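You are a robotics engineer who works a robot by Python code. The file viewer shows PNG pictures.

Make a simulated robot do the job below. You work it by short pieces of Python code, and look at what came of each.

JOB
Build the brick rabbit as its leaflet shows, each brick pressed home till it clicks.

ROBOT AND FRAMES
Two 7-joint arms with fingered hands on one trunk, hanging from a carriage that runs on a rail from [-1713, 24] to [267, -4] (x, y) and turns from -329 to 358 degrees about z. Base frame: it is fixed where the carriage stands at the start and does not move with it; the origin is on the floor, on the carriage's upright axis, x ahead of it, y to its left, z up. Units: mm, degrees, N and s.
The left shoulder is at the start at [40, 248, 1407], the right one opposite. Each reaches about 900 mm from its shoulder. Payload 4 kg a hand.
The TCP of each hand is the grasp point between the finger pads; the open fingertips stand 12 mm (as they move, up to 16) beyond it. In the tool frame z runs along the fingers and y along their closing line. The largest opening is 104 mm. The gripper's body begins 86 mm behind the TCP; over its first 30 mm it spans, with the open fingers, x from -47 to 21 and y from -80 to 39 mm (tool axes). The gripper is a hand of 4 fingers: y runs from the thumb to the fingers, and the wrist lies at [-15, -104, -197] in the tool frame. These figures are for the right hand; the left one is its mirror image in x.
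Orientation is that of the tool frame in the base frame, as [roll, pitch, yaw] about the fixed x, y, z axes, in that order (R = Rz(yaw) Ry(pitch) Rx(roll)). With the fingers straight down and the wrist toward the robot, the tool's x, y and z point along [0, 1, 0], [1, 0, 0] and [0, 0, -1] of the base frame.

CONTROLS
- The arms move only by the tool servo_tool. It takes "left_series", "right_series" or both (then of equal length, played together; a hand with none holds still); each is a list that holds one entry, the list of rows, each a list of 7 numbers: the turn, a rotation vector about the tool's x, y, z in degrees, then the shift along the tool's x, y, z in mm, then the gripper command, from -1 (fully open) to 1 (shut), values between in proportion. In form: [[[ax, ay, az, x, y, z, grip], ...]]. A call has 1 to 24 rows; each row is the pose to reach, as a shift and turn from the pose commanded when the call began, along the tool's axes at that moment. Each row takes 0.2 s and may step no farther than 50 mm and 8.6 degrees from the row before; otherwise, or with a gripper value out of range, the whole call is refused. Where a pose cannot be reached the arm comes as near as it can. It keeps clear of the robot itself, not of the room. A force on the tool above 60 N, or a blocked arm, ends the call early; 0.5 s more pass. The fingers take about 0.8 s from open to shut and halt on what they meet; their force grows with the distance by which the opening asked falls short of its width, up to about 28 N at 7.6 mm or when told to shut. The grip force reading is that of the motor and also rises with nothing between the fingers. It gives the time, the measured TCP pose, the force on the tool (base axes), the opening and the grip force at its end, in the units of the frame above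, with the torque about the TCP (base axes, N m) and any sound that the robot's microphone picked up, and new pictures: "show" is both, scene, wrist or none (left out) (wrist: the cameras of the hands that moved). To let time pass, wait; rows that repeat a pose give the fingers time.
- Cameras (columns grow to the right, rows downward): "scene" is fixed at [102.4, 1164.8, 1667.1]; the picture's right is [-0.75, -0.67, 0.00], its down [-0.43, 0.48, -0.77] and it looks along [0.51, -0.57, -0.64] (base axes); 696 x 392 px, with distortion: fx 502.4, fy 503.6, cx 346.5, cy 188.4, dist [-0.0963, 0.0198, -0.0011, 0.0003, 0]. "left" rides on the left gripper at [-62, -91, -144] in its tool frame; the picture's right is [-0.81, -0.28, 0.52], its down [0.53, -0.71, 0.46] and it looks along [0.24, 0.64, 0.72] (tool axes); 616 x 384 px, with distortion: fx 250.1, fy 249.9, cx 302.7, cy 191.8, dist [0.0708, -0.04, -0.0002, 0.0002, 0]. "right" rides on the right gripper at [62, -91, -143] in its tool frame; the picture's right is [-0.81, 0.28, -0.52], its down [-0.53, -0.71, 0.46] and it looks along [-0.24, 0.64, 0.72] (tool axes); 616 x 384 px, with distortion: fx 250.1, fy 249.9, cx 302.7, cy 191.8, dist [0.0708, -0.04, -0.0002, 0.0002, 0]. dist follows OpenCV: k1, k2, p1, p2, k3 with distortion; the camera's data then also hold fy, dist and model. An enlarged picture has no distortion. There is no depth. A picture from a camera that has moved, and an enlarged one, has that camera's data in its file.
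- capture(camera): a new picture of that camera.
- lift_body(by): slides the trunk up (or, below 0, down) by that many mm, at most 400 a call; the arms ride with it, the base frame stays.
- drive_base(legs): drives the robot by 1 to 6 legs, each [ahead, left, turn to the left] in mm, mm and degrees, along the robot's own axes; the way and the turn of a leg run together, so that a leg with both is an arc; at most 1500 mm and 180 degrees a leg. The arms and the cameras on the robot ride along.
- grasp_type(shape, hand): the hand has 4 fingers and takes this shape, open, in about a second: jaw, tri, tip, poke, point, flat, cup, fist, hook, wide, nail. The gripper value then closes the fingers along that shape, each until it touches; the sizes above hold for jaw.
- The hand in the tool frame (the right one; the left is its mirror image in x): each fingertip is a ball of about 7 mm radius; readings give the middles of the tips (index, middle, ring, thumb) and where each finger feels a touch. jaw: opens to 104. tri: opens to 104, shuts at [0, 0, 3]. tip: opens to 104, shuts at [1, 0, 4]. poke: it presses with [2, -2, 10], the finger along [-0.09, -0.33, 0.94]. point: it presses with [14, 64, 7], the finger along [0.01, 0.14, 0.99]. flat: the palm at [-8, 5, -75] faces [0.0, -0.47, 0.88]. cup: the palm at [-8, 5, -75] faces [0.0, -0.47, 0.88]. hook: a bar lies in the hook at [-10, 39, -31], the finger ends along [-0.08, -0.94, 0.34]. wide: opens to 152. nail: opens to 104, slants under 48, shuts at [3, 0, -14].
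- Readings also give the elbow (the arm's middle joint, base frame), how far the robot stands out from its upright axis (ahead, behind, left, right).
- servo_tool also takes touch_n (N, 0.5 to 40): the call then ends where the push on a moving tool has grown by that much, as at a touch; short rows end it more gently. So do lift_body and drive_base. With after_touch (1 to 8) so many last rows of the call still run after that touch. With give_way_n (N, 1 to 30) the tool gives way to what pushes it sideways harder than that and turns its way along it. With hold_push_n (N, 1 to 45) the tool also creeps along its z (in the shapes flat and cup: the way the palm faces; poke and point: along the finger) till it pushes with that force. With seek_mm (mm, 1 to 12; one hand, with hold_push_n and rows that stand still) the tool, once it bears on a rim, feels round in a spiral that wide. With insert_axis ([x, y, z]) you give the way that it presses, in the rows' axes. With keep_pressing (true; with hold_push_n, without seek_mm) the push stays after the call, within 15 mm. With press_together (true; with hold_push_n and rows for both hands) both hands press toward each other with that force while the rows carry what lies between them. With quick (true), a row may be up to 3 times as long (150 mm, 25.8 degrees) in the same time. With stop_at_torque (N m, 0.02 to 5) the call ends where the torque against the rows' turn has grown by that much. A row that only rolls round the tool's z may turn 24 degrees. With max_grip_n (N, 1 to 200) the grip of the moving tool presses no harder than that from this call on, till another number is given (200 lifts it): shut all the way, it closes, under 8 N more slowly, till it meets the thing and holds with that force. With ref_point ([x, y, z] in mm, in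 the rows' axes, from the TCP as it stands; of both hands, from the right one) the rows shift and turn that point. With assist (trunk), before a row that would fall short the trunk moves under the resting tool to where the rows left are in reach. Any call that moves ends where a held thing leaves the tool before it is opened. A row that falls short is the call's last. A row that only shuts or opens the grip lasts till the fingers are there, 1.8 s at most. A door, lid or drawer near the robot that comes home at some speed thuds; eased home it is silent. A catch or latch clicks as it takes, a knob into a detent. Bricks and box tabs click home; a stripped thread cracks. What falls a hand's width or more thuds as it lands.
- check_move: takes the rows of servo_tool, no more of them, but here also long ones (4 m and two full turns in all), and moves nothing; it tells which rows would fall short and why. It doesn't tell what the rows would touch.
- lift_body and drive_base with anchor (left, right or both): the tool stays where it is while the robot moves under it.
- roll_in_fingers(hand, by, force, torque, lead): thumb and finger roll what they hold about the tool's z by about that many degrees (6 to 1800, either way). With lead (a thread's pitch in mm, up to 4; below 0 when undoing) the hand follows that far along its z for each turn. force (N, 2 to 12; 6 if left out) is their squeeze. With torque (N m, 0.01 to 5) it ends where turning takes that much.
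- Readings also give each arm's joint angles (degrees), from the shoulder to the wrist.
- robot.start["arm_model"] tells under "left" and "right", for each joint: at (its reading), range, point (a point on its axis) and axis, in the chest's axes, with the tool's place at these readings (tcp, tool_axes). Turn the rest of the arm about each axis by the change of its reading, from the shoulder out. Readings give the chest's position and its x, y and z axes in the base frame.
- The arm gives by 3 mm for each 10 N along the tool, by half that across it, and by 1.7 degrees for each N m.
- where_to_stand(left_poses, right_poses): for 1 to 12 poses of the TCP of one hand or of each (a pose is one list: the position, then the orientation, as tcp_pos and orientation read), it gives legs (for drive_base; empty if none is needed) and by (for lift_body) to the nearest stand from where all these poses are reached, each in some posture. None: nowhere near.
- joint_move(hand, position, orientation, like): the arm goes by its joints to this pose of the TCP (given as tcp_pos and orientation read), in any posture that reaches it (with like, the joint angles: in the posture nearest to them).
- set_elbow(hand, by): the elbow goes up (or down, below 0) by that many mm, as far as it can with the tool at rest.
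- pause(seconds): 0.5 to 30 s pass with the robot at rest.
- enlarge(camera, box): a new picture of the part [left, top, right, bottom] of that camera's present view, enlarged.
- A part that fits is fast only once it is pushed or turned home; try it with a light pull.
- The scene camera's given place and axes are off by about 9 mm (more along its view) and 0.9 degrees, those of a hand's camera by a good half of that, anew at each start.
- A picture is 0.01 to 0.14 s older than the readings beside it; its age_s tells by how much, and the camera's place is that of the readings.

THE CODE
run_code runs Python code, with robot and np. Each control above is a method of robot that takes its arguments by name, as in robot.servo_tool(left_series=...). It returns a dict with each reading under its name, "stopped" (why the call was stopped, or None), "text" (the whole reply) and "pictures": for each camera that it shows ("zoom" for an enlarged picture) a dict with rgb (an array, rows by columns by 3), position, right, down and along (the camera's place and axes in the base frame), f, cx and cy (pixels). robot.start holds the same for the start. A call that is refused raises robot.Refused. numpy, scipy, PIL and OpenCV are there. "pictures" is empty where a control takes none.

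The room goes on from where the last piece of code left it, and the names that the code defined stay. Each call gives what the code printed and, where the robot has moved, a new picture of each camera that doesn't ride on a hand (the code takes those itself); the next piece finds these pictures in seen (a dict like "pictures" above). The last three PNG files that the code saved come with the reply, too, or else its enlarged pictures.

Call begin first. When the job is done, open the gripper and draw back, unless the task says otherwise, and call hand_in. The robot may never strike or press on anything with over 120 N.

Request:
begin()

```text
The code runs in /workdir/runs/start0.
time_s: 0.0
left_tcp_pos: [352.1, 511.5, 1138.1]
left_orientation: [-179.9, 0.0, 90.0]
left_wrist_force: [0.5, -0.3, 0.8]
left_ft_torque: [-0.02, -0.01, 0.0]
left_gripper_width: 103.8
left_gripper_force: 0.1
left_shape: jaw
left_fingertips: [[-5.8, 57.6, 2.7], [10.9, 58.6, 3.8], [28.6, 60.0, -0.2], [-0.2, -59.0, 2.6]]
left_joint angles: [-34.7, 40.3, 49.9, 127.6, 61.4, -77.6, -4.0]
left_elbow: [-75.4, 476.4, 1205.1]
right_tcp_pos: [382.6, 65.3, 1152.3]
right_orientation: [180.0, 0.0, 90.0]
right_wrist_force: [0.5, 0.0, -0.3]
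right_ft_torque: [0.01, 0.0, -0.03]
right_gripper_width: 103.6
right_gripper_force: 0.1
right_shape: jaw
right_fingertips: [[6.4, 57.6, 3.1], [-11.6, 59.1, 4.4], [-27.8, 59.3, 0.5], [0.1, -59.7, 2.7]]
right_joint angles: [20.4, -6.5, -54.1, 121.0, -19.0, -114.9, 44.2]
right_elbow: [170.0, -187.4, 1114.4]
trunk travel left (down, up): [-529.0, 234.0]
robot x, y, heading: [1.0, 1.7, 0.0]
stands out: [459.0, 149.0, 576.0, 311.0]
chest position: [0.7, -1.1, 1407.5]
chest axes: [[1.0, 0.0, 0.0], [0.0, 1.0, 0.0], [0.0, 0.0, 1.0]]
at 0 s; pictures: scene
```

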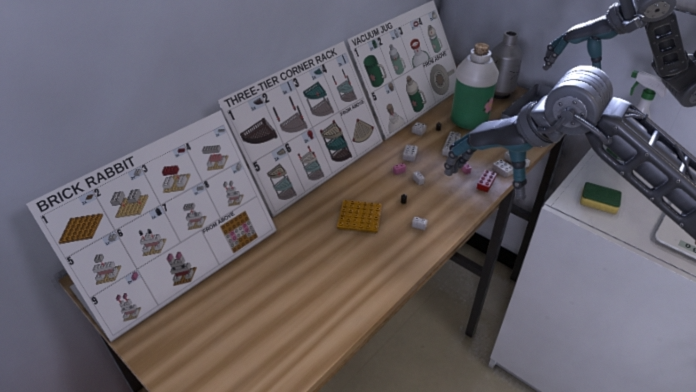

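```python
import numpy as np, cv2
from PIL import Image
print(robot.start.keys())
for k,v in robot.start['pictures'].items():
    print(k,{a:b for a,b in v.items() if a!='rgb'}, v['rgb'].shape)
r=robot.enlarge(camera='scene', box=[20,110,290,345])
print({a:b for a,b in r['pictures']['zoom'].items() if a!='rgb'}, r['pictures']['zoom']['rgb'].shape)
r=robot.enlarge(camera='scene', box=[320,100,540,250])
```

```text
dict_keys(['stopped', 'text', 'time_s', 'left_tcp_pos', 'left_orientation', 'left_wrist_force', 'left_ft_torque', 'left_gripper_width', 'left_gripper_force', 'left_shape', 'left_fingertips', 'left_joint angles', 'left_elbow', 'right_tcp_pos', 'right_orientation', 'right_wrist_force', 'right_ft_torque', 'right_gripper_width', 'right_gripper_force', 'right_shape', 'right_fingertips', 'right_joint angles', 'right_elbow', 'trunk travel left (down, up)', 'robot x, y, heading', 'stands out', 'chest position', 'chest axes', 'pictures', 'arm_model'])
scene {'position': array([ 102.4, 1164.8, 1667.1]), 'right': array([-0.7459, -0.6661,  0.    ]), 'down': array([-0.428 ,  0.4792, -0.7663]), 'along': array([ 0.5104, -0.5715, -0.6425]), 'f': 502.4, 'cx': 346.5, 'cy': 188.4, 'fy': 503.6, 'dist': array([-0.0963,  0.0198, -0.0011,  0.0003,  0.    ]), 'model': 'radial', 'age_s': 0.046} (392, 696, 3)
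right {'position': array([ 290.8,  128.6, 1294.8]), 'right': array([ 0.2756, -0.8102,  0.5174]), 'down': array([-0.7131, -0.5333, -0.455 ]), 'along': array([ 0.6446, -0.2435, -0.7247]), 'f': 250.1, 'cx': 302.7, 'cy': 191.8, 'fy': 249.9, 'dist': array([ 0.0708, -0.04  , -0.0002,  0.0002,  0.    ]), 'model': 'radial', 'age_s': 0.042} (384, 616, 3)
left {'position': array([ 262.1,  448.2, 1282.5]), 'right': array([-0.277 , -0.8099, -0.5171]), 'down': array([-0.7125,  0.5341, -0.4549]), 'along': array([ 0.6446,  0.2424, -0.725 ]), 'f': 250.1, 'cx': 302.7, 'cy': 191.8, 'fy': 249.9, 'dist': array([ 0.0708, -0.04  , -0.0002,  0.0002,  0.    ]), 'model': 'radial', 'age_s': 0.018} (384, 616, 3)
{'position': array([ 102.4, 1164.8, 1667.1]), 'right': array([-0.7459, -0.6661,  0.    ]), 'down': array([-0.428 ,  0.4792, -0.7663]), 'along': array([ 0.5104, -0.5715, -0.6425]), 'f': 795.1, 'cx': 615.2, 'cy': 128.6, 'age_s': 0.046} (390, 696, 3)
at 0 s; pictures: 002_zoom.png, 003_zoom.png
```

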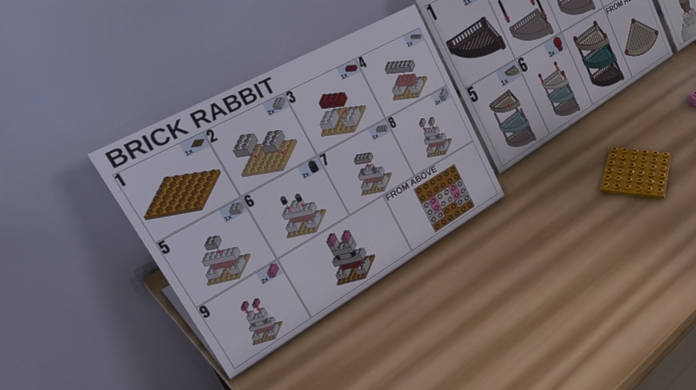

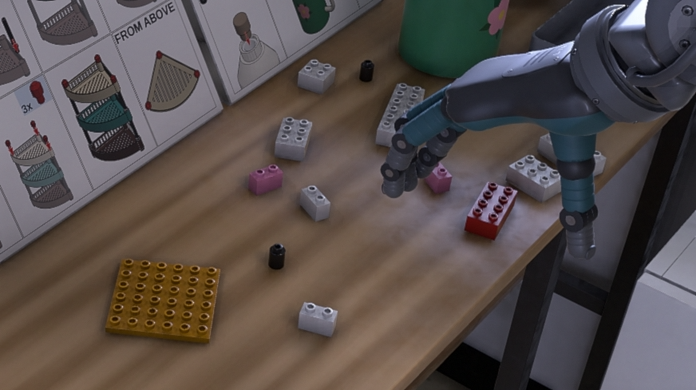

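```python
def zoom(cam,box,name=None):
    r=robot.enlarge(camera=cam, box=box)
    p=r['pictures']['zoom']
    if name: Image.fromarray(p['rgb']).save(name)
    return p
zoom('scene',[40,170,170,255],'a.png')
zoom('scene',[135,128,250,205],'b.png')
zoom('scene',[70,215,190,295],'c.png')
```

```text
at 0 s; pictures: a.png, b.png, c.png
```

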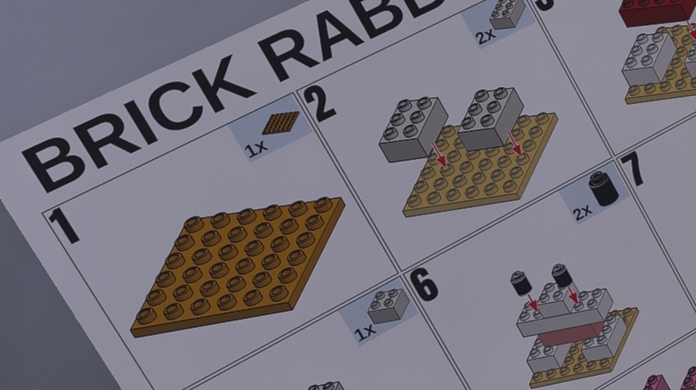

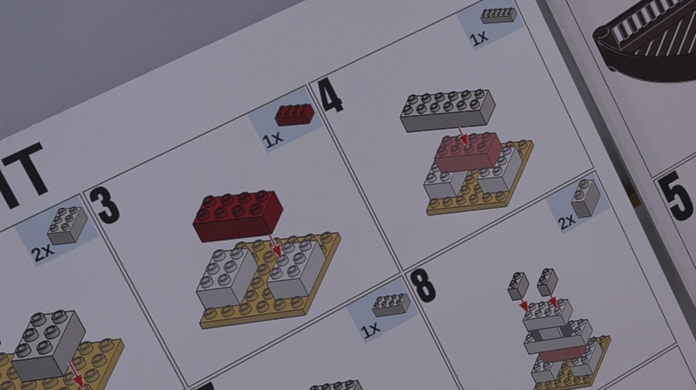

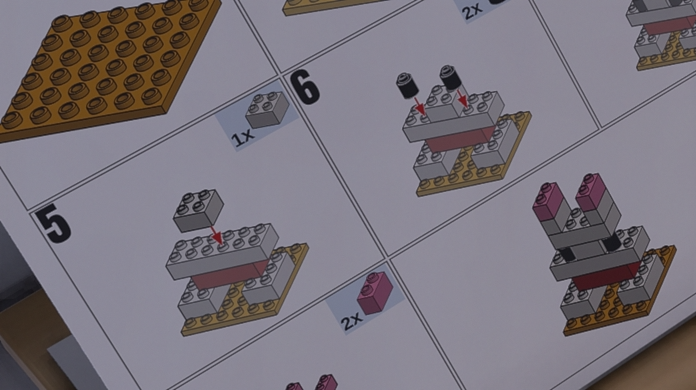

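```python
zoom('scene',[160,165,275,240],'a.png')
zoom('scene',[85,245,215,330],'b.png')
zoom('scene',[185,195,290,270],'c.png')
```

```text
at 0 s; pictures: a.png, b.png, c.png
```

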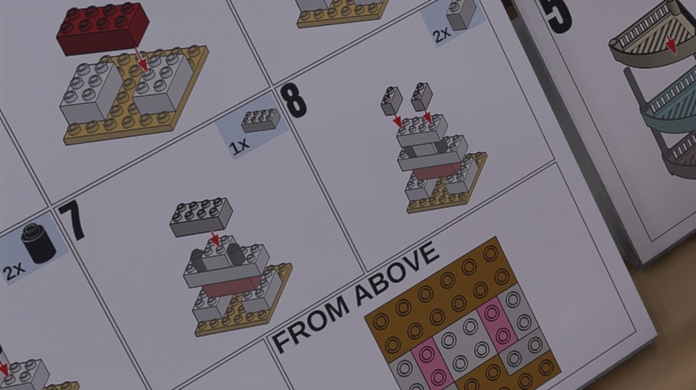

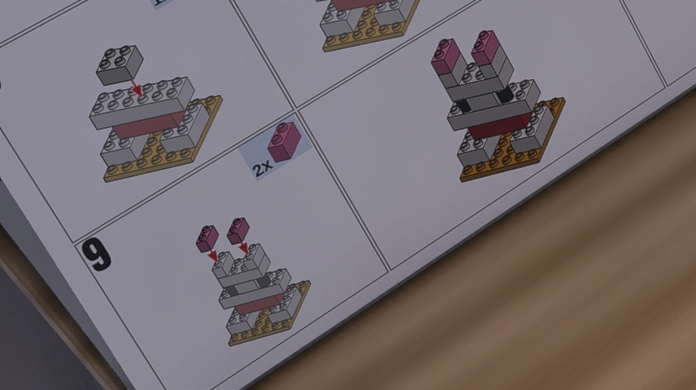

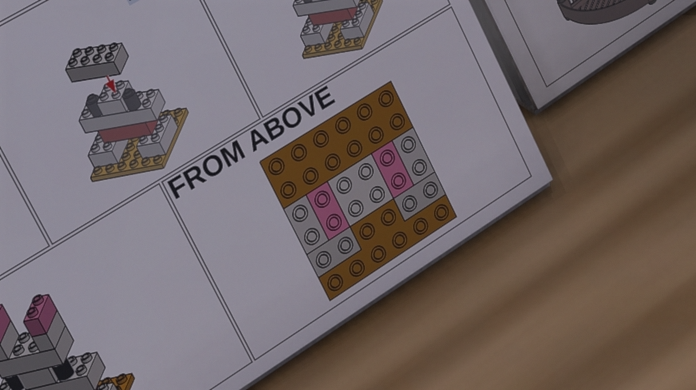

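```python
for c in ['left','right']:
    Image.fromarray(robot.start['pictures'][c]['rgb']).save(c+'.png')
print(robot.start['arm_model'])
zoom('scene',[400,110,530,210],'c.png')
```

```text
{'left': {'at': [-34.74, 40.26, 49.9, 127.61, 61.37, -77.55, -4.0], 'range': [[-66.0, 170.0], [-23.0, 147.0], [-147.0, 147.0], [2.0, 144.0], [-164.0, 164.0], [-115.0, 115.0], [-172.0, 172.0]], 'point': [[40.0, 176.5, 0.0], [40.0, 248.3, 0.0], [-2.3, 311.2, -61.0], [-76.2, 475.9, -202.3], [30.6, 510.3, -170.3], [247.6, 526.5, -71.3], [280.7, 526.5, -115.3]], 'axis': [[0.0, -1.0, 0.0], [0.8218, 0.0, -0.5698], [0.4349, -0.6462, 0.6272], [0.3915, -0.4916, -0.7779], [-0.9078, -0.068, -0.4138], [0.0555, -0.9976, 0.0423], [-0.6016, 0.0004, 0.7988]], 'slides': [False, False, False, False, False, False, False], 'tcp': [352.0, 511.4, -268.6], 'tool_axes': [[0.0002, 1.0, -0.0003], [1.0, -0.0002, -0.0003], [-0.0003, -0.0003, -1.0]]}, 'right': {'at': [20.35, -6.49, -54.13, 120.98, -19.02, -114.92, 44.19], 'range': [[-66.0, 170.0], [-23.0, 147.0], [-147.0, 147.0], [2.0, 144.0], [-164.0, 164.0], [-115.0, 115.0], [-172.0, 172.0]], 'point': [[40.0, -176.5, 0.0], [40.0, -248.3, 0.0], [73.6, -237.3, -90.7], [168.0, -186.8, -293.3], [215.3, -100.0, -231.4], [278.8, 51.1, -57.4], [311.9, 51.1, -101.4]], 'axis': [[0.0, -1.0, 0.0], [-0.9376, 0.0, -0.3478], [0.3456, 0.1131, -0.9316], [0.7828, -0.5822, 0.2197], [0.2658, 0.632, 0.7279], [0.5567, -0.7171, 0.4194], [0.6018, 0.0001, -0.7987]], 'slides': [False, False, False, False, False, False, False], 'tcp': [383.2, 66.1, -254.7], 'tool_axes': [[0.0001, 1.0, 0.0001], [1.0, -0.0001, 0.0], [0.0, 0.0001, -1.0]]}}
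at 0 s; pictures: left.png, right.png, c.png
```

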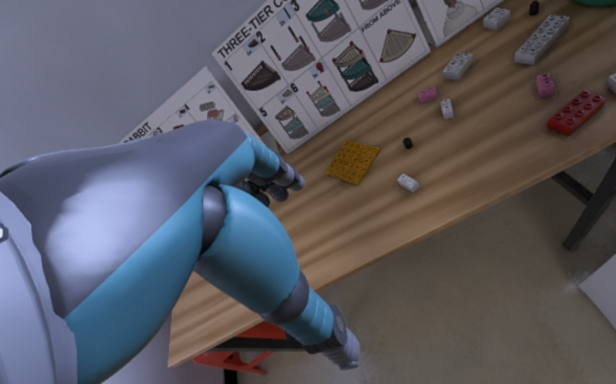

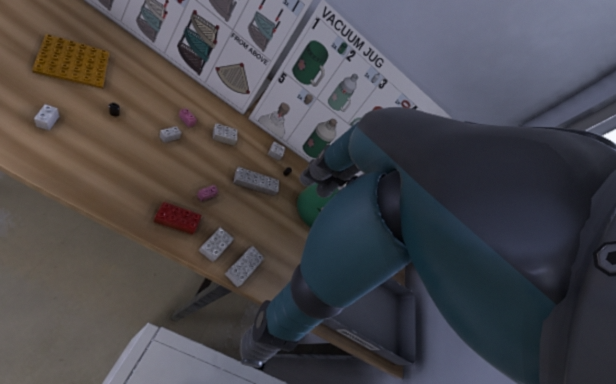

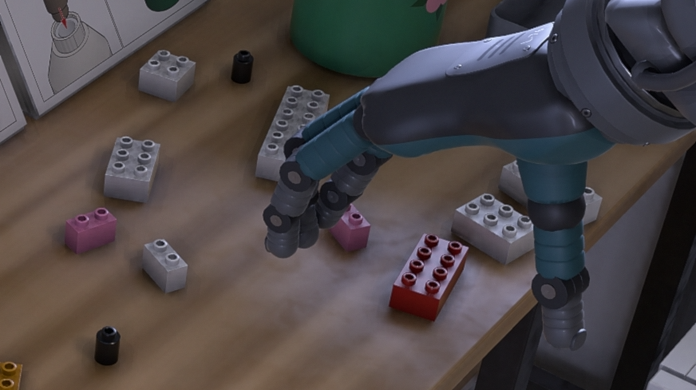

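```python
from scipy.spatial.transform import Rotation as Rot
def camR(p):
    R=np.array([p['right'],p['down'],p['along']],float).T
    U,S,Vt=np.linalg.svd(R); return U@Vt
def Kof(p): return np.array([[p['f'],0,p['cx']],[0,p.get('fy',p['f']),p['cy']],[0,0,1.]])
def ray(p,uv):
    d=p.get('dist',None)
    d=np.zeros(5) if d is None else np.array(d,float)
    n=cv2.undistortPoints(np.array([[uv]],float),Kof(p),d)[0,0]
    v=camR(p)@np.array([n[0],n[1],1.]); return np.array(p['position'],float), v/np.linalg.norm(v)
def proj(p,X):
    X=np.atleast_2d(np.array(X,float)); R=camR(p)
    d=p.get('dist',None)
    d=np.zeros(5) if d is None else np.array(d,float)
    Xc=(X-np.array(p['position']))@R
    return cv2.projectPoints(Xc,np.zeros(3),np.zeros(3),Kof(p),d)[0][:,0]
def onz(p,uv,z):
    o,v=ray(p,uv); return o+v*(z-o[2])/v[2]
def tri(obs):
    A=np.zeros((3,3));b=np.zeros(3)
    for p,uv in obs:
        o,v=ray(p,uv);M=np.eye(3)-np.outer(v,v);A+=M;b+=M@o
    X=np.linalg.solve(A,b)
    return X,[round(float(np.linalg.norm(np.cross(X-ray(p,uv)[0],ray(p,uv)[1]))),1) for p,uv in obs]
S,L,Rr=[robot.start['pictures'][k] for k in ['scene','left','right']]
np.set_printoptions(precision=2,suppress=True,linewidth=160)
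print('black1',tri([(S,(404,199)),(L,(407.5,143)),(Rr,(114,109))]))
print('black2',tri([(S,(438.5,127)),(L,(534,8)),(Rr,(288,171))]))
print('plate',tri([(S,(360,215)),(L,(353,162)),(Rr,(72,60))]))
print('red',tri([(S,(486.5,179)),(L,(577,111)),(Rr,(178,216))]))
print('w12',tri([(S,(420,223)),(L,(408,182)),(Rr,(47,117))]))
```

```text
black1 (array([609.36, 363.74, 847.37]), [12.9, 16.6, 10.0])
black2 (array([729.83,  24.4 , 842.28]), [15.2, 19.7, 8.8])
plate (array([656.96, 475.38, 839.74]), [13.3, 19.0, 12.2])
red (array([484.83, 168.08, 859.21]), [17.7, 16.7, 7.4])
w12 (array([529.06, 408.49, 848.94]), [13.0, 15.4, 9.9])
at 0 s; pictures: none, as the robot has not moved
```

```python
for n,uv,z in [('table near edge a',(315,390),835),('table near edge b',(520,177),835),('table c',(560,140),835),('table far left',(60,275),835),('leaflet bl',(110,340),835),('leaflet br',(276,231),835),('leaf2 br',(383,143),835),('leaf3 br',(455,97),835),('bottle',(468,122),835),('flask',(505,93),835),('cab corner',(545,205),900),('cab corner2',(590,148),900),('cab3',(696,270),900),('cab floor',(490,365),0),('sponge',(600,200),900),('spray',(643,85),1100)]:
    print(n,onz(S,uv,z))
print(tri([(S,(545,205)),(Rr,(148,324)),(L,(580,286))]))
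print(robot.where_to_stand(left_poses=[[657,475,850,180,0,90],[730,24,850,180,0,90],[480,168,850,180,0,90],[657,475,1050,180,0,90]])['text'])
print(robot.where_to_stand(right_poses=[[657,475,850,180,0,90],[730,24,850,180,0,90],[480,168,850,180,0,90],[657,475,1050,180,0,90]])['text'])
```

```text
table near edge a [436.84 873.81 835.  ]
table near edge b [448.09  79.77 835.  ]
table c [ 438.88 -163.81  835.  ]
table far left [1036.26 1066.09  835.  ]
leaflet bl [ 801.16 1071.36  835.  ]
leaflet br [783.41 650.72 835.  ]
leaf2 br [820.46 202.3  835.  ]
leaf3 br [ 808.47 -166.48  835.  ]
bottle [695.64 -61.87 835.  ]
flask [ 697.06 -306.06  835.  ]
cab corner [328.41 220.63 900.  ]
cab corner2 [334.75 -80.09 900.  ]
cab3 [ -4.23 196.53 900.  ]
cab floor [356.45  84.78   0.  ]
sponge [235.43 114.91 900.  ]
spray [ 273.6  -113.47 1100.  ]
(array([319.23, 201.27, 838.4 ]), [40.3, 84.4, 112.5])
legs: [[238.4, -3.3, 0.0]]
by: 0.0
legs: [[88.5, -1.2, 0.0], [0.0, 0.0, 90.0]]
by: -100.0
at 0 s; pictures: scene
```

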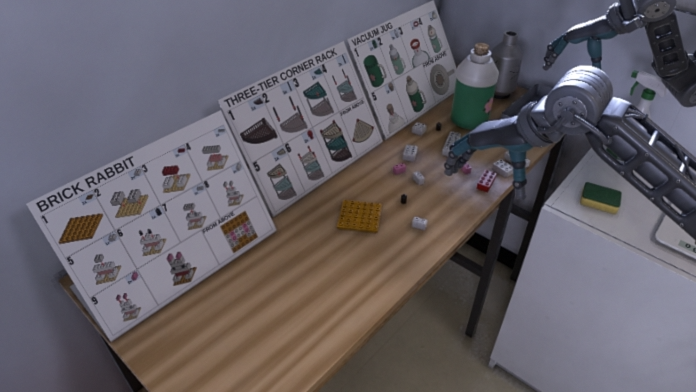

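```python
import time, json, pickle
ST=dict(robot.start)
GR={'left':-1.0,'right':-1.0}
LOG=[]
def upd(r):
    for k,v in r.items():
        if k not in('pictures','text'): ST[k]=v
    return r
def pose(h): return np.array(ST[h+'_tcp_pos'],float), Rot.from_euler('xyz',ST[h+'_orientation'],degrees=True).as_matrix()
def Rdown(yaw,tilt=0,roll=0):
    # yaw: direction (deg) of the tool y axis (thumb->fingers) in base; tilt about tool x, roll about tool y
    return Rot.from_euler('xyz',[180,0,90+yaw],degrees=True).as_matrix()@Rot.from_euler('xy',[tilt,roll],degrees=True).as_matrix()
def eul(R): return Rot.from_matrix(R).as_euler('xyz',degrees=True)
def g_of(w): return float(np.clip(1-2*w/104.,-1,1))
def rows_to(h,p,R=None,grip=None,step=40,astep=7.5,n=None,frm=None):
    p0,R0=pose(h) if frm is None else frm
    R=R0 if R is None else R
    rv=np.degrees(Rot.from_matrix(R0.T@R).as_rotvec()); d=R0.T@(np.array(p,float)-p0)
    N=max(1,int(np.ceil(np.linalg.norm(d)/step)),int(np.ceil(np.linalg.norm(rv)/astep)))
    if n: N=max(N,n)
    g=GR[h] if grip is None else grip
    return [[*map(float,rv*(i+1)/N),*map(float,d*(i+1)/N),float(g)] for i in range(N)]
def brief(h):
    return f"{h} t={ST['time_s']} p={ST[h+'_tcp_pos']} o={ST[h+'_orientation']} F={ST[h+'_wrist_force']} T={ST[h+'_ft_torque']} w={ST[h+'_gripper_width']} gf={ST[h+'_gripper_force']} stop={ST['stopped']}"
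def servo(h,rows,**kw):
    r=upd(robot.servo_tool(**{h+'_series':[rows]},**kw)); GR[h]=rows[-1][6]; LOG.append(r['text']); return r
def check(h,p,R=None):
    return robot.check_move(**{h+'_series':[rows_to(h,p,R,step=170,astep=30,n=8)]})['text']
def move(h,p,R=None,grip=None,step=40,astep=7.5,n=None,v=True,**kw):
    R=pose(h)[1] if R is None else R
    for it in range(4):
        rows=rows_to(h,p,R,grip,step,astep,n)
        r=servo(h,rows[:24],**kw)
        if r['stopped'] or len(rows)<=24: break
    if v: print(brief(h),'err',np.round(pose(h)[0]-np.array(p),1))
    if r['stopped']: print('STOPPED',r['stopped'])
    return r
def cap(c,name=None):
    r=robot.capture(camera=c); p=r['pictures'][c]
    if name: Image.fromarray(p['rgb']).save(name)
    return p
zoom('scene',[520,0,696,200],'a.png')
r=robot.capture(camera='left'); print(r.keys()); print(r['text'])
```

```text
dict_keys(['stopped', 'text', 'taken', 'pictures'])
taken
at 0 s; pictures: a.png
```

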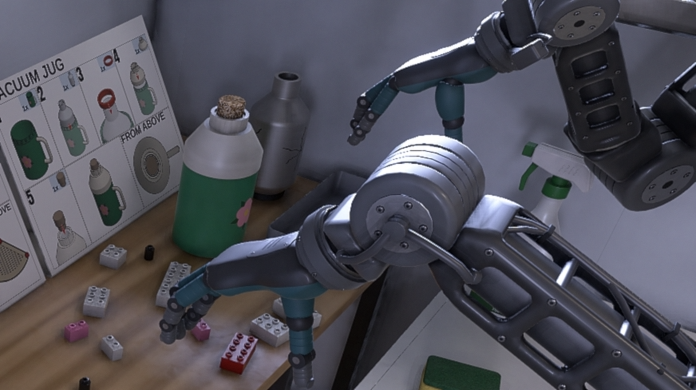

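```python
r=upd(robot.lift_body(by=200)); print(r['text'])
r=upd(robot.drive_base(legs=[[200,-3,0]])); print(r['text'])
p=cap('left','l.png'); p=cap('right','r.png')
```

```text
time_s: 3.0
left_tcp_pos: [350.8, 511.2, 1339.1]
left_orientation: [-179.9, 0.0, 90.0]
left_wrist_force: [0.1, 0.6, 0.0]
left_ft_torque: [0.01, -0.01, 0.02]
left_gripper_width: 103.8
left_gripper_force: 0.1
left_shape: jaw
left_fingertips: [[-5.8, 57.6, 2.7], [10.9, 58.6, 3.8], [28.6, 60.0, -0.2], [-0.2, -59.0, 2.6]]
left_joint angles: [-34.7, 40.4, 50.1, 127.7, 61.5, -77.8, -3.9]
left_elbow: [-75.9, 476.4, 1403.9]
right_tcp_pos: [383.3, 65.3, 1352.1]
right_orientation: [180.0, 0.0, 90.0]
right_wrist_force: [-0.9, 0.6, 1.3]
right_ft_torque: [0.01, -0.01, 0.02]
right_gripper_width: 103.6
right_gripper_force: 0.1
right_shape: jaw
right_fingertips: [[6.4, 57.6, 3.1], [-11.6, 59.1, 4.4], [-27.8, 59.3, 0.5], [0.1, -59.7, 2.7]]
right_joint angles: [20.6, -6.6, -54.1, 121.0, -18.9, -115.2, 44.2]
right_elbow: [169.3, -186.0, 1314.5]
trunk travel left (down, up): [-729.0, 34.0]
robot x, y, heading: [1.0, 1.7, 0.0]
stands out: [459.0, 148.0, 577.0, 311.0]
chest position: [-2.0, 0.7, 1605.3]
chest axes: [[1.0, 0.0, 0.0], [0.0, 1.0, 0.0], [0.0, 0.0, 1.0]]
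time_s: 4.8
left_tcp_pos: [553.3, 508.8, 1338.4]
left_orientation: [-179.9, 0.0, 89.9]
left_wrist_force: [-0.3, -0.5, 0.0]
left_ft_torque: [-0.01, 0.0, 0.02]
left_gripper_width: 103.8
left_gripper_force: 0.1
left_shape: jaw
left_fingertips: [[-5.8, 57.6, 2.7], [10.9, 58.6, 3.8], [28.6, 60.0, -0.2], [-0.2, -59.0, 2.6]]
left_joint angles: [-34.7, 40.5, 50.1, 127.7, 61.6, -77.8, -3.8]
left_elbow: [129.7, 471.9, 1404.5]
right_tcp_pos: [583.8, 63.7, 1351.7]
right_orientation: [180.0, 0.0, 89.9]
right_wrist_force: [0.4, -0.6, -0.2]
right_ft_torque: [0.01, 0.02, 0.0]
right_gripper_width: 103.6
right_gripper_force: 0.1
right_shape: jaw
right_fingertips: [[6.4, 57.6, 3.1], [-11.6, 59.1, 4.4], [-27.8, 59.3, 0.5], [0.1, -59.7, 2.7]]
right_joint angles: [20.6, -6.6, -54.1, 121.1, -18.9, -115.3, 44.1]
right_elbow: [369.5, -191.9, 1311.7]
trunk travel left (down, up): [-727.0, 36.0]
robot x, y, heading: [201.5, -3.0, -0.2]
stands out: [459.0, 148.0, 577.0, 311.0]
chest position: [200.5, -4.1, 1606.6]
chest axes: [[1.0, -0.0019, 0.0], [0.0019, 1.0, 0.0], [0.0, 0.0, 1.0]]
at 5 s; pictures: scene, l.png, r.png
```

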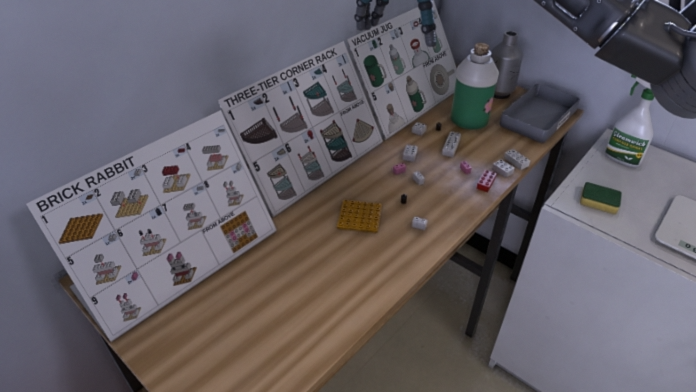

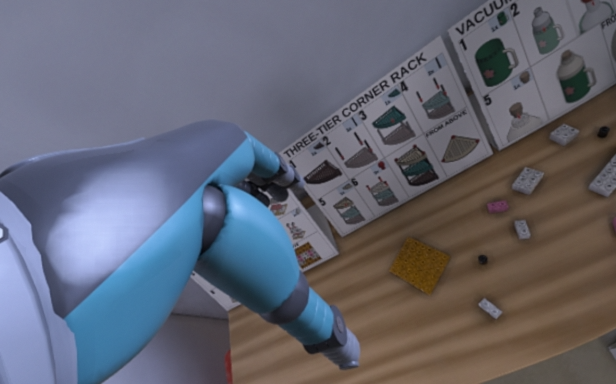

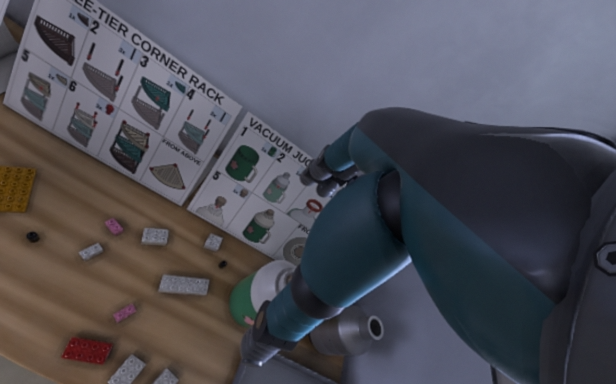

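```python
S=seen['scene']
for n,uv,z in [('table end near',(583,112),835),('table end far',(525,86),835),('cab back',(607,128),860),('spray base',(624,158),860),('cab corner',(545,205),860)]:
    print(n,onz(S,uv,z))
print(tri([(S,(482,46)),(robot.capture(camera='right')['pictures']['right'],(295,276))]))
print(check('right',[540,-100,1480],Rdown(0)))
print(check('right',[560,-150,1450],Rdown(30)))
zoom('scene',[385,115,540,205],'a.png')
```

```text
table end near [ 447.96 -370.79  835.  ]
table end far [ 668.6  -399.62  835.  ]
cab back [ 346.48 -285.09  860.  ]
spray base [ 255.23 -164.14  860.  ]
cab corner [340.2 171.4 860. ]
(array([ 681.9 ,  -56.01, 1086.69]), [7.9, 7.9])
right hand would fall short: row 1, 2, 3, 4, 5, 6, 7, 8 (row 1: the arm would meet the robot's body; short by 18.0 mm and 0.0 degrees; the last pose is in reach with the trunk moved by -50.0 mm; with assist the robot looks for a place from which the rows are in reach)
right fingertips at the last pose, as now bent (base frame): [[598.0, -95.0, 1478.0], [599.0, -112.0, 1477.0], [599.0, -129.0, 1481.0], [481.0, -101.0, 1479.0]]
right hand would fall short: row 4, 5, 6, 7, 8 (row 4: the arm would meet the robot's body; short by 32.0 mm and 4.0 degrees; the last pose is in reach with the trunk moved by -100.0 mm; with assist the robot looks for a place from which the rows are in reach)
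right fingertips at the last pose, as now bent (base frame): [[607.0, -117.0, 1448.0], [616.0, -131.0, 1447.0], [625.0, -146.0, 1451.0], [509.0, -181.0, 1449.0]]
at 5 s; pictures: scene, a.png
```

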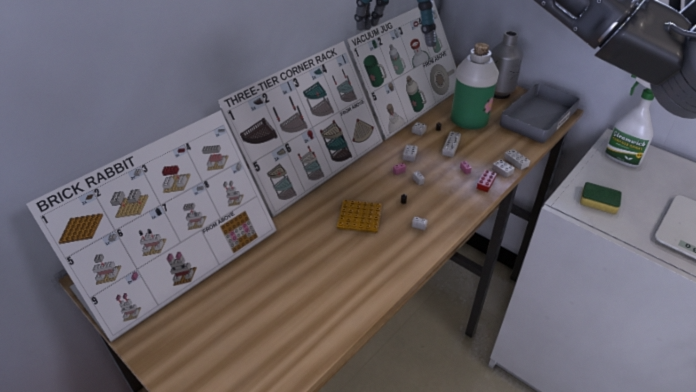

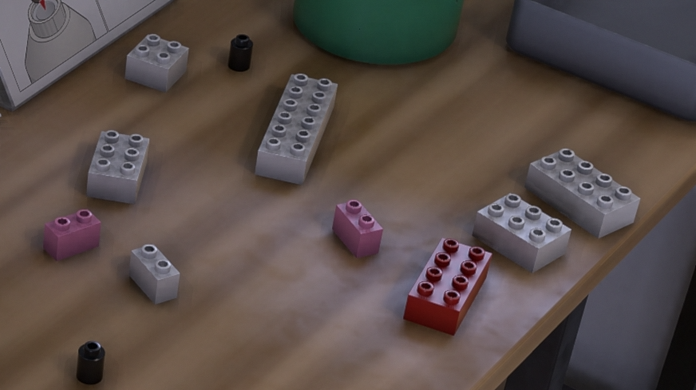

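```python
for p,R in [([680,-100,1450],Rdown(0)),([700,-150,1480],Rdown(0,-20)),([700,-150,1500],Rdown(10,-30)),([650,-200,1420],Rdown(0)),([720,-200,1550],Rdown(0,-40))]:
    print(p,R[:,2],check('right',p,R))
```

```text
[680, -100, 1450] [ 0. -0. -1.] right hand would fall short: row 2, 3, 4, 5, 6, 7, 8 (row 2: the arm would meet the robot's body; short by 10.0 mm and 0.0 degrees; another posture of the arm reaches the last pose; with assist the robot looks for a place from which the rows are in reach)
right fingertips at the last pose, as now bent (base frame): [[738.0, -95.0, 1448.0], [739.0, -112.0, 1447.0], [739.0, -129.0, 1451.0], [621.0, -101.0, 1449.0]]
[700, -150, 1480] [ 0.34 -0.   -0.94] every row is in reach
right fingertips at the last pose, as now bent (base frame): [[755.0, -145.0, 1498.0], [757.0, -162.0, 1497.0], [755.0, -179.0, 1501.0], [645.0, -151.0, 1459.0]]
[700, -150, 1500] [ 0.49  0.09 -0.87] every row is in reach
right fingertips at the last pose, as now bent (base frame): [[750.0, -136.0, 1527.0], [754.0, -153.0, 1527.0], [755.0, -170.0, 1530.0], [651.0, -160.0, 1470.0]]
[650, -200, 1420] [ 0. -0. -1.] right hand would fall short: row 6, 7, 8 (row 6: the arm would meet the robot's body; short by 18.0 mm and 0.0 degrees; another posture of the arm reaches the last pose; with assist the robot looks for a place from which the rows are in reach)
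right fingertips at the last pose, as now bent (base frame): [[708.0, -195.0, 1418.0], [709.0, -212.0, 1417.0], [709.0, -229.0, 1421.0], [591.0, -201.0, 1419.0]]
[720, -200, 1550] [ 0.64 -0.   -0.77] every row is in reach
right fingertips at the last pose, as now bent (base frame): [[766.0, -195.0, 1586.0], [768.0, -212.0, 1586.0], [765.0, -229.0, 1589.0], [676.0, -201.0, 1511.0]]
at 5 s; pictures: scene
```

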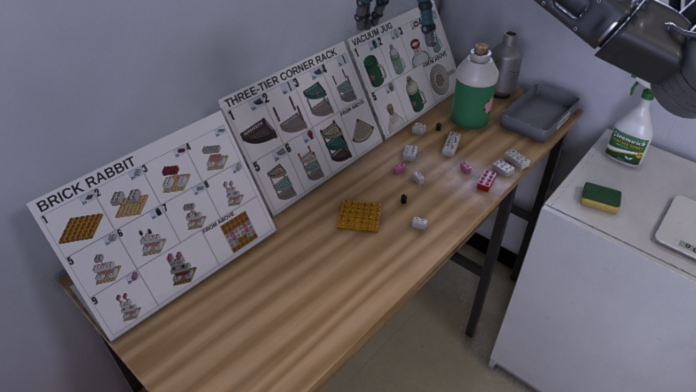

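```python
r=move('right',[720,-170,1530],Rdown(0,-35)); print(ST['right_elbow'],ST['right_joint angles'],ST['chest position'],ST['stands out'])
p=cap('right','r.png')
```

```text
right t=7.1 p=[720.4, -172.1, 1530.4] o=[145.1, -0.2, 90.2] F=[-0.2, 0.7, -0.3] T=[0.02, 0.01, 0.0] w=103.5 gf=0.1 stop=None err [ 0.4 -2.1  0.4]
[409.5, -356.3, 1344.4] [27.2, 20.6, -20.2, 140.1, -0.2, -91.6, 28.6] [200.2, -2.5, 1605.2] [579.0, 148.0, 577.0, 424.0]
at 7 s; pictures: scene, r.png
```

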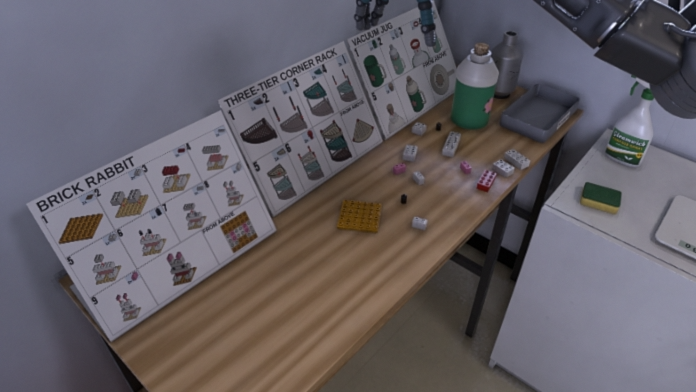

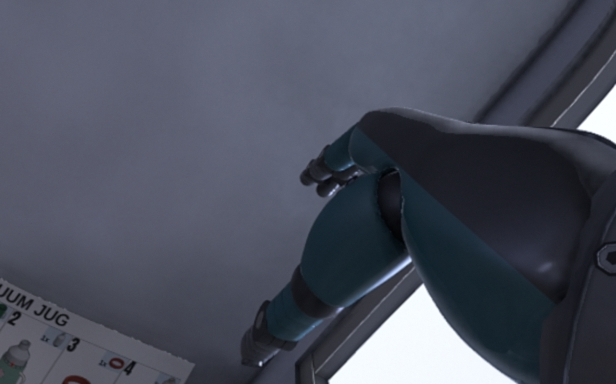

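```python
r=upd(robot.lift_body(by=-170)); print(brief('left'),ST['right_elbow'],ST['left_elbow'])
r=move('left',[600,560,1020],Rdown(0)); print(ST['left_elbow'],ST['left_joint angles'])
p=cap('left','l.png')
print(p['position'],pose('left'))
```

```text
left t=9.7 p=[554.3, 507.2, 1253.6] o=[-179.9, 0.0, 89.9] F=[-0.2, -0.1, 0.4] T=[0.01, -0.01, -0.01] w=103.8 gf=0.0 stop=the arm was blocked (right forearm on something outside, right, 1.24 m up); the commanded pose is now the measured one [410.6, -352.1, 1268.0] [123.9, 471.2, 1324.6]
left t=11.5 p=[597.9, 559.5, 1017.1] o=[-179.8, 0.0, 89.9] F=[0.0, -0.4, 0.0] T=[-0.02, 0.02, 0.0] w=103.8 gf=0.0 stop=None err [-2.1 -0.5 -2.9]
[172.0, 445.8, 1281.2] [-22.2, 36.3, 23.3, 90.5, 55.9, -48.4, -24.8]
[ 508.3  497.  1162.1] (array([ 597.9,  559.5, 1017.1]), array([[ 0.,  1., -0.],
       [ 1., -0.,  0.],
       [-0., -0., -1.]]))
at 12 s; hardest press of base, trunk or arm so far: 65 N; pictures: scene, l.png
```

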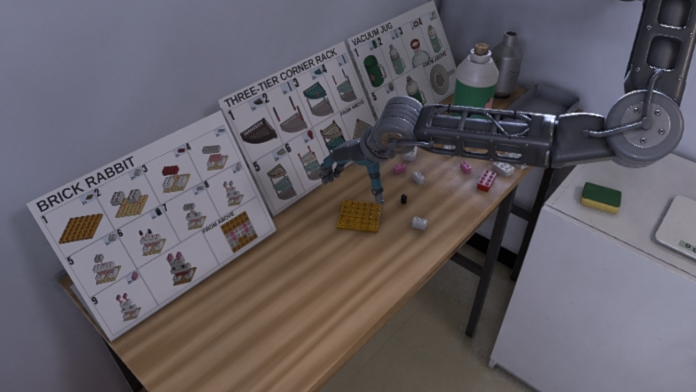

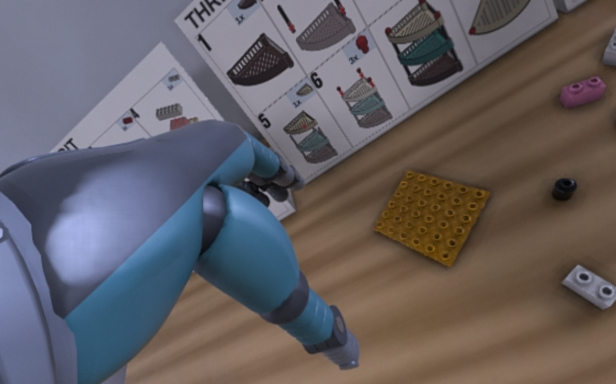

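```python
print(brief('right'),ST['right_elbow'],ST['chest position'],ST['stands out'])
r=upd(robot.lift_body(by=50)); print(brief('right'),ST['right_elbow'],ST['chest position'],ST['stands out'])
p0,R0=pose('right')
for d in ([0,100,0],[30,130,0],[60,130,30]):
    print(check('right',p0+d,R0))
```

```text
right t=11.5 p=[721.2, -165.8, 1456.8] o=[145.1, -0.2, 90.1] F=[-0.7, -0.1, 0.5] T=[0.0, -0.01, 0.01] w=103.5 gf=0.1 stop=None [410.6, -352.1, 1268.0] [201.9, -2.4, 1528.1] [580.0, 98.0, 631.0, 422.0]
right t=12.8 p=[720.7, -165.9, 1507.4] o=[145.1, -0.2, 90.2] F=[-0.3, 0.6, 0.7] T=[0.02, 0.02, 0.01] w=103.5 gf=0.0 stop=None [412.8, -353.7, 1317.3] [202.1, -2.9, 1577.5] [580.0, 98.0, 631.0, 422.0]
every row is in reach
right fingertips at the last pose, as now bent (base frame): [[771.0, -60.0, 1538.0], [772.0, -77.0, 1537.0], [770.0, -94.0, 1540.0], [674.0, -66.0, 1471.0]]
every row is in reach
right fingertips at the last pose, as now bent (base frame): [[801.0, -31.0, 1538.0], [802.0, -48.0, 1537.0], [800.0, -65.0, 1540.0], [704.0, -36.0, 1471.0]]
every row is in reach
right fingertips at the last pose, as now bent (base frame): [[831.0, -31.0, 1568.0], [832.0, -48.0, 1567.0], [830.0, -65.0, 1570.0], [734.0, -36.0, 1501.0]]
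at 13 s; hardest press of base, trunk or arm so far: 65 N; pictures: scene
```

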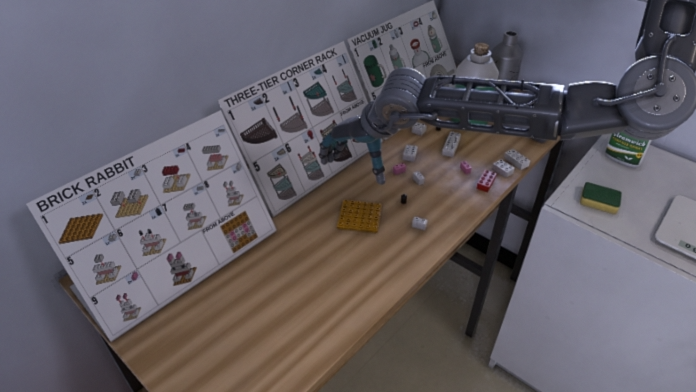

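```python
p0,R0=pose('right')
for d in ([15,60,10],[30,130,20],[40,190,30]):
    r=move('right',p0+d,R0); print(ST['right_elbow'],ST['stands out'])
    if r['stopped'] or ST['right_elbow'][1]<-358: break
p=cap('right','r.png')
```

```text
right t=13.6 p=[735.4, -105.2, 1516.4] o=[145.1, -0.1, 90.0] F=[-0.5, -0.5, 0.1] T=[0.0, 0.01, 0.04] w=103.5 gf=0.0 stop=None err [-0.3  0.7 -1. ]
[447.6, -309.7, 1333.5] [594.0, 98.0, 630.0, 379.0]
right t=14.5 p=[751.2, -36.7, 1528.2] o=[145.1, -0.1, 90.0] F=[-0.3, 0.2, 0.4] T=[-0.01, 0.02, 0.03] w=103.5 gf=0.1 stop=None err [ 0.5 -0.8  0.8]
[497.0, -291.2, 1379.0] [608.0, 98.0, 630.0, 365.0]
right t=15.4 p=[759.1, 25.1, 1538.3] o=[145.1, -0.2, 90.6] F=[0.6, -0.2, -0.1] T=[0.01, 0.03, 0.04] w=103.5 gf=0.0 stop=None err [-1.6  1.   0.9]
[523.0, -253.2, 1409.6] [618.0, 98.0, 630.0, 329.0]
at 15 s; hardest press of base, trunk or arm so far: 65 N; pictures: scene, r.png
```

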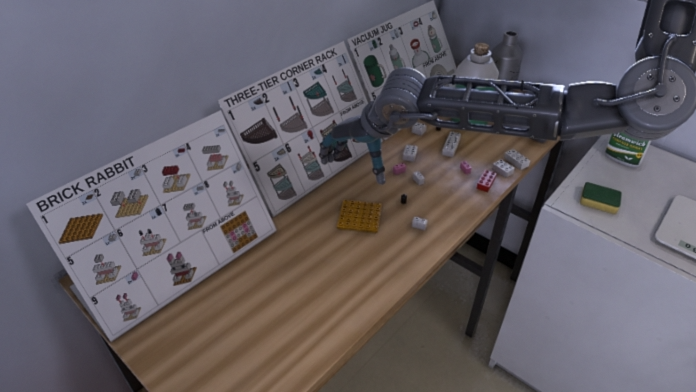

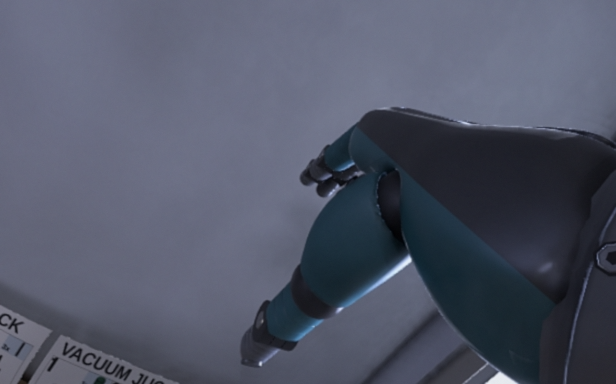

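```python
print(check('left',[600,330,1250],Rdown(-45,-25)))
r=move('left',[600,400,1250],Rdown(-45,-25)); print(ST['left_elbow'],ST['left_joint angles'])
p=cap('left','l.png')
```

```text
every row is in reach
left fingertips at the last pose, as now bent (base frame): [[635.0, 287.0, 1272.0], [648.0, 299.0, 1272.0], [660.0, 311.0, 1276.0], [564.0, 367.0, 1223.0]]
left t=17.4 p=[599.4, 398.3, 1249.9] o=[154.9, -0.2, 45.2] F=[-0.5, -0.8, -0.6] T=[0.0, -0.03, -0.04] w=103.8 gf=0.0 stop=None err [-0.6 -1.7 -0.1]
[140.9, 452.1, 1342.2] [-29.2, 36.4, 33.7, 113.5, 98.1, -65.0, -62.7]
at 17 s; hardest press of base, trunk or arm so far: 65 N; pictures: scene, l.png
```

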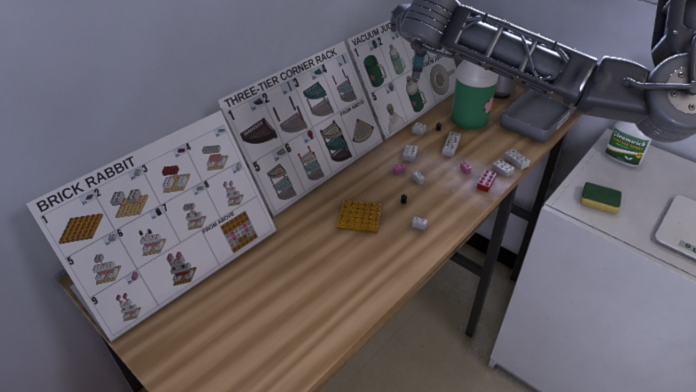

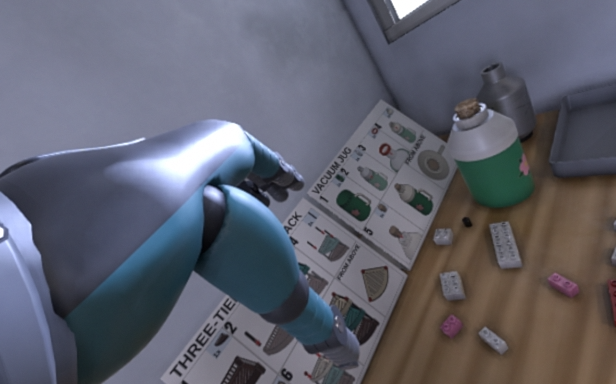

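```python
r=upd(robot.lift_body(by=-130,touch_n=10)); print(brief('left'),ST['right_elbow'],ST['left_elbow'],ST['stands out'])
if not r['stopped']:
    print(check('left',[620,900,1030],Rdown(20,-10)))
    r=move('left',[600,620,1100],Rdown(0,-10)); print(ST['left_elbow'],ST['left_joint angles'])
    p=cap('left','l.png')
```

```text
left t=26.0 p=[599.5, 397.9, 1120.2] o=[154.9, -0.1, 45.3] F=[0.3, -0.3, -0.3] T=[0.01, 0.01, 0.02] w=103.8 gf=0.1 stop=None [519.1, -257.0, 1278.6] [142.8, 451.1, 1213.9] [618.0, 126.0, 603.0, 330.0]
left hand would fall short: row 8 (row 8: the arm is stretched; short by 49.0 mm and 6.0 degrees; the last pose is in reach with the trunk moved by -150.0 mm; with assist the robot looks for a place from which the rows are in reach)
left fingertips at the last pose, as now bent (base frame): [[679.0, 914.0, 1036.0], [674.0, 930.0, 1036.0], [668.0, 947.0, 1040.0], [568.0, 881.0, 1017.0]]
left t=27.8 p=[601.3, 620.0, 1097.8] o=[169.8, 0.3, 89.8] F=[-0.1, 0.6, 0.1] T=[-0.02, -0.01, 0.0] w=103.8 gf=0.1 stop=None err [ 1.3  0.  -2.2]
[145.3, 485.0, 1245.4] [-31.1, 43.5, 43.0, 99.9, 72.1, -54.1, -27.1]
at 28 s; hardest press of base, trunk or arm so far: 65 N; pictures: scene, l.png
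```

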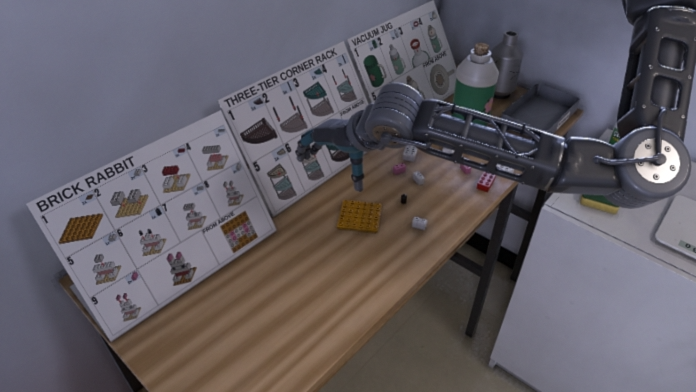

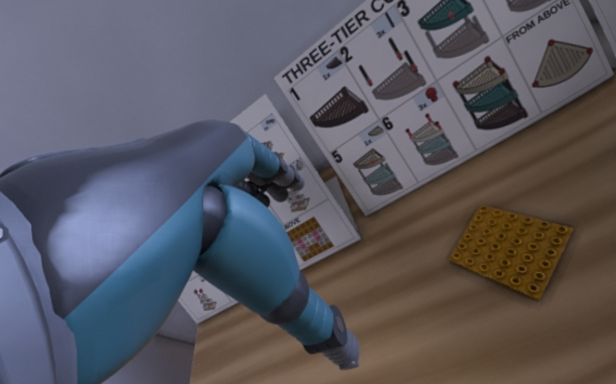

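```python
print(check('left',[620,820,1060],Rdown(55,-20)))
r=move('left',[620,820,1060],Rdown(55,-20)); print(ST['left_elbow'],ST['left_joint angles'])
p=cap('left','l.png')
```

```text
every row is in reach
left fingertips at the last pose, as now bent (base frame): [[657.0, 862.0, 1080.0], [643.0, 873.0, 1079.0], [629.0, 883.0, 1083.0], [588.0, 776.0, 1040.0]]
left t=29.9 p=[619.6, 820.3, 1063.0] o=[160.0, -0.3, 144.6] F=[-0.6, -0.7, 0.4] T=[-0.01, 0.0, 0.0] w=103.8 gf=0.1 stop=None err [-0.4  0.3  3. ]
[255.3, 452.1, 1193.1] [-2.3, 36.1, 39.5, 74.8, 11.3, -42.2, 20.7]
at 30 s; hardest press of base, trunk or arm so far: 65 N; pictures: scene, l.png
```

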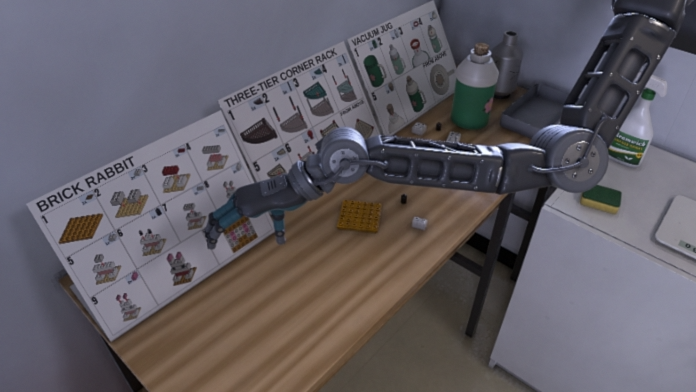

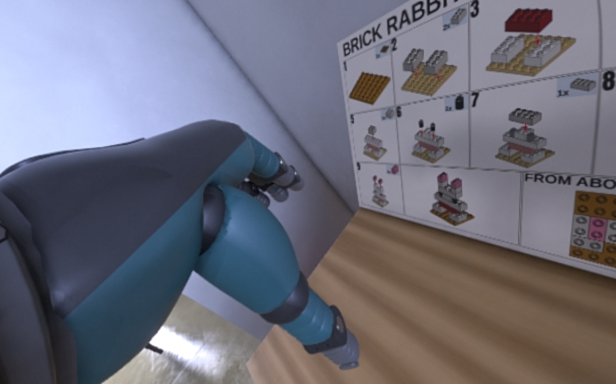

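```python
zoom('left',[390,105,475,168],'a.png')
zoom('left',[475,100,580,172],'b.png')
zoom('left',[405,165,505,232],'c.png')
```

```text
at 30 s; hardest press of base, trunk or arm so far: 65 N; pictures: a.png, b.png, c.png
```

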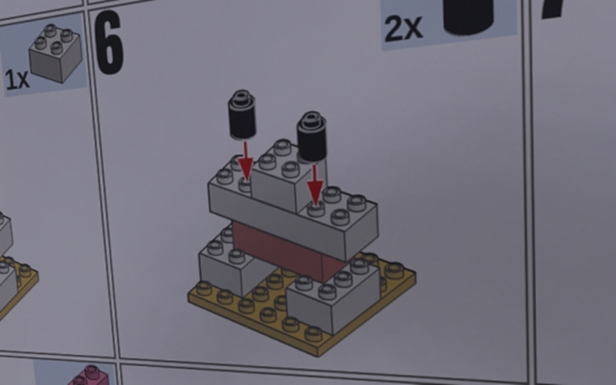

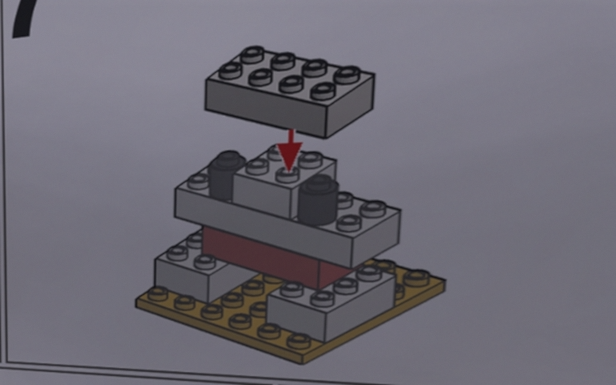

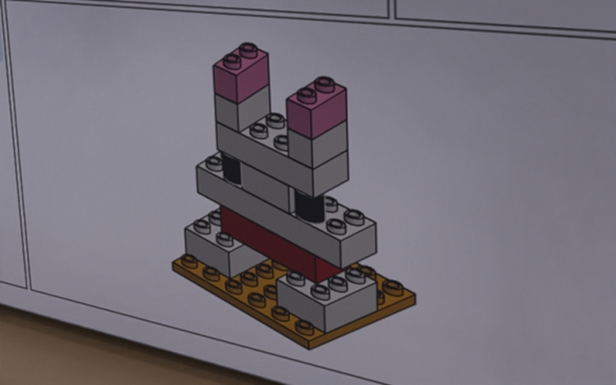

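```python
zoom('left',[385,40,475,102],'a.png')
zoom('left',[470,0,590,82],'b.png')
zoom('left',[340,110,420,168],'c.png')
```

```text
at 30 s; hardest press of base, trunk or arm so far: 65 N; pictures: a.png, b.png, c.png
```

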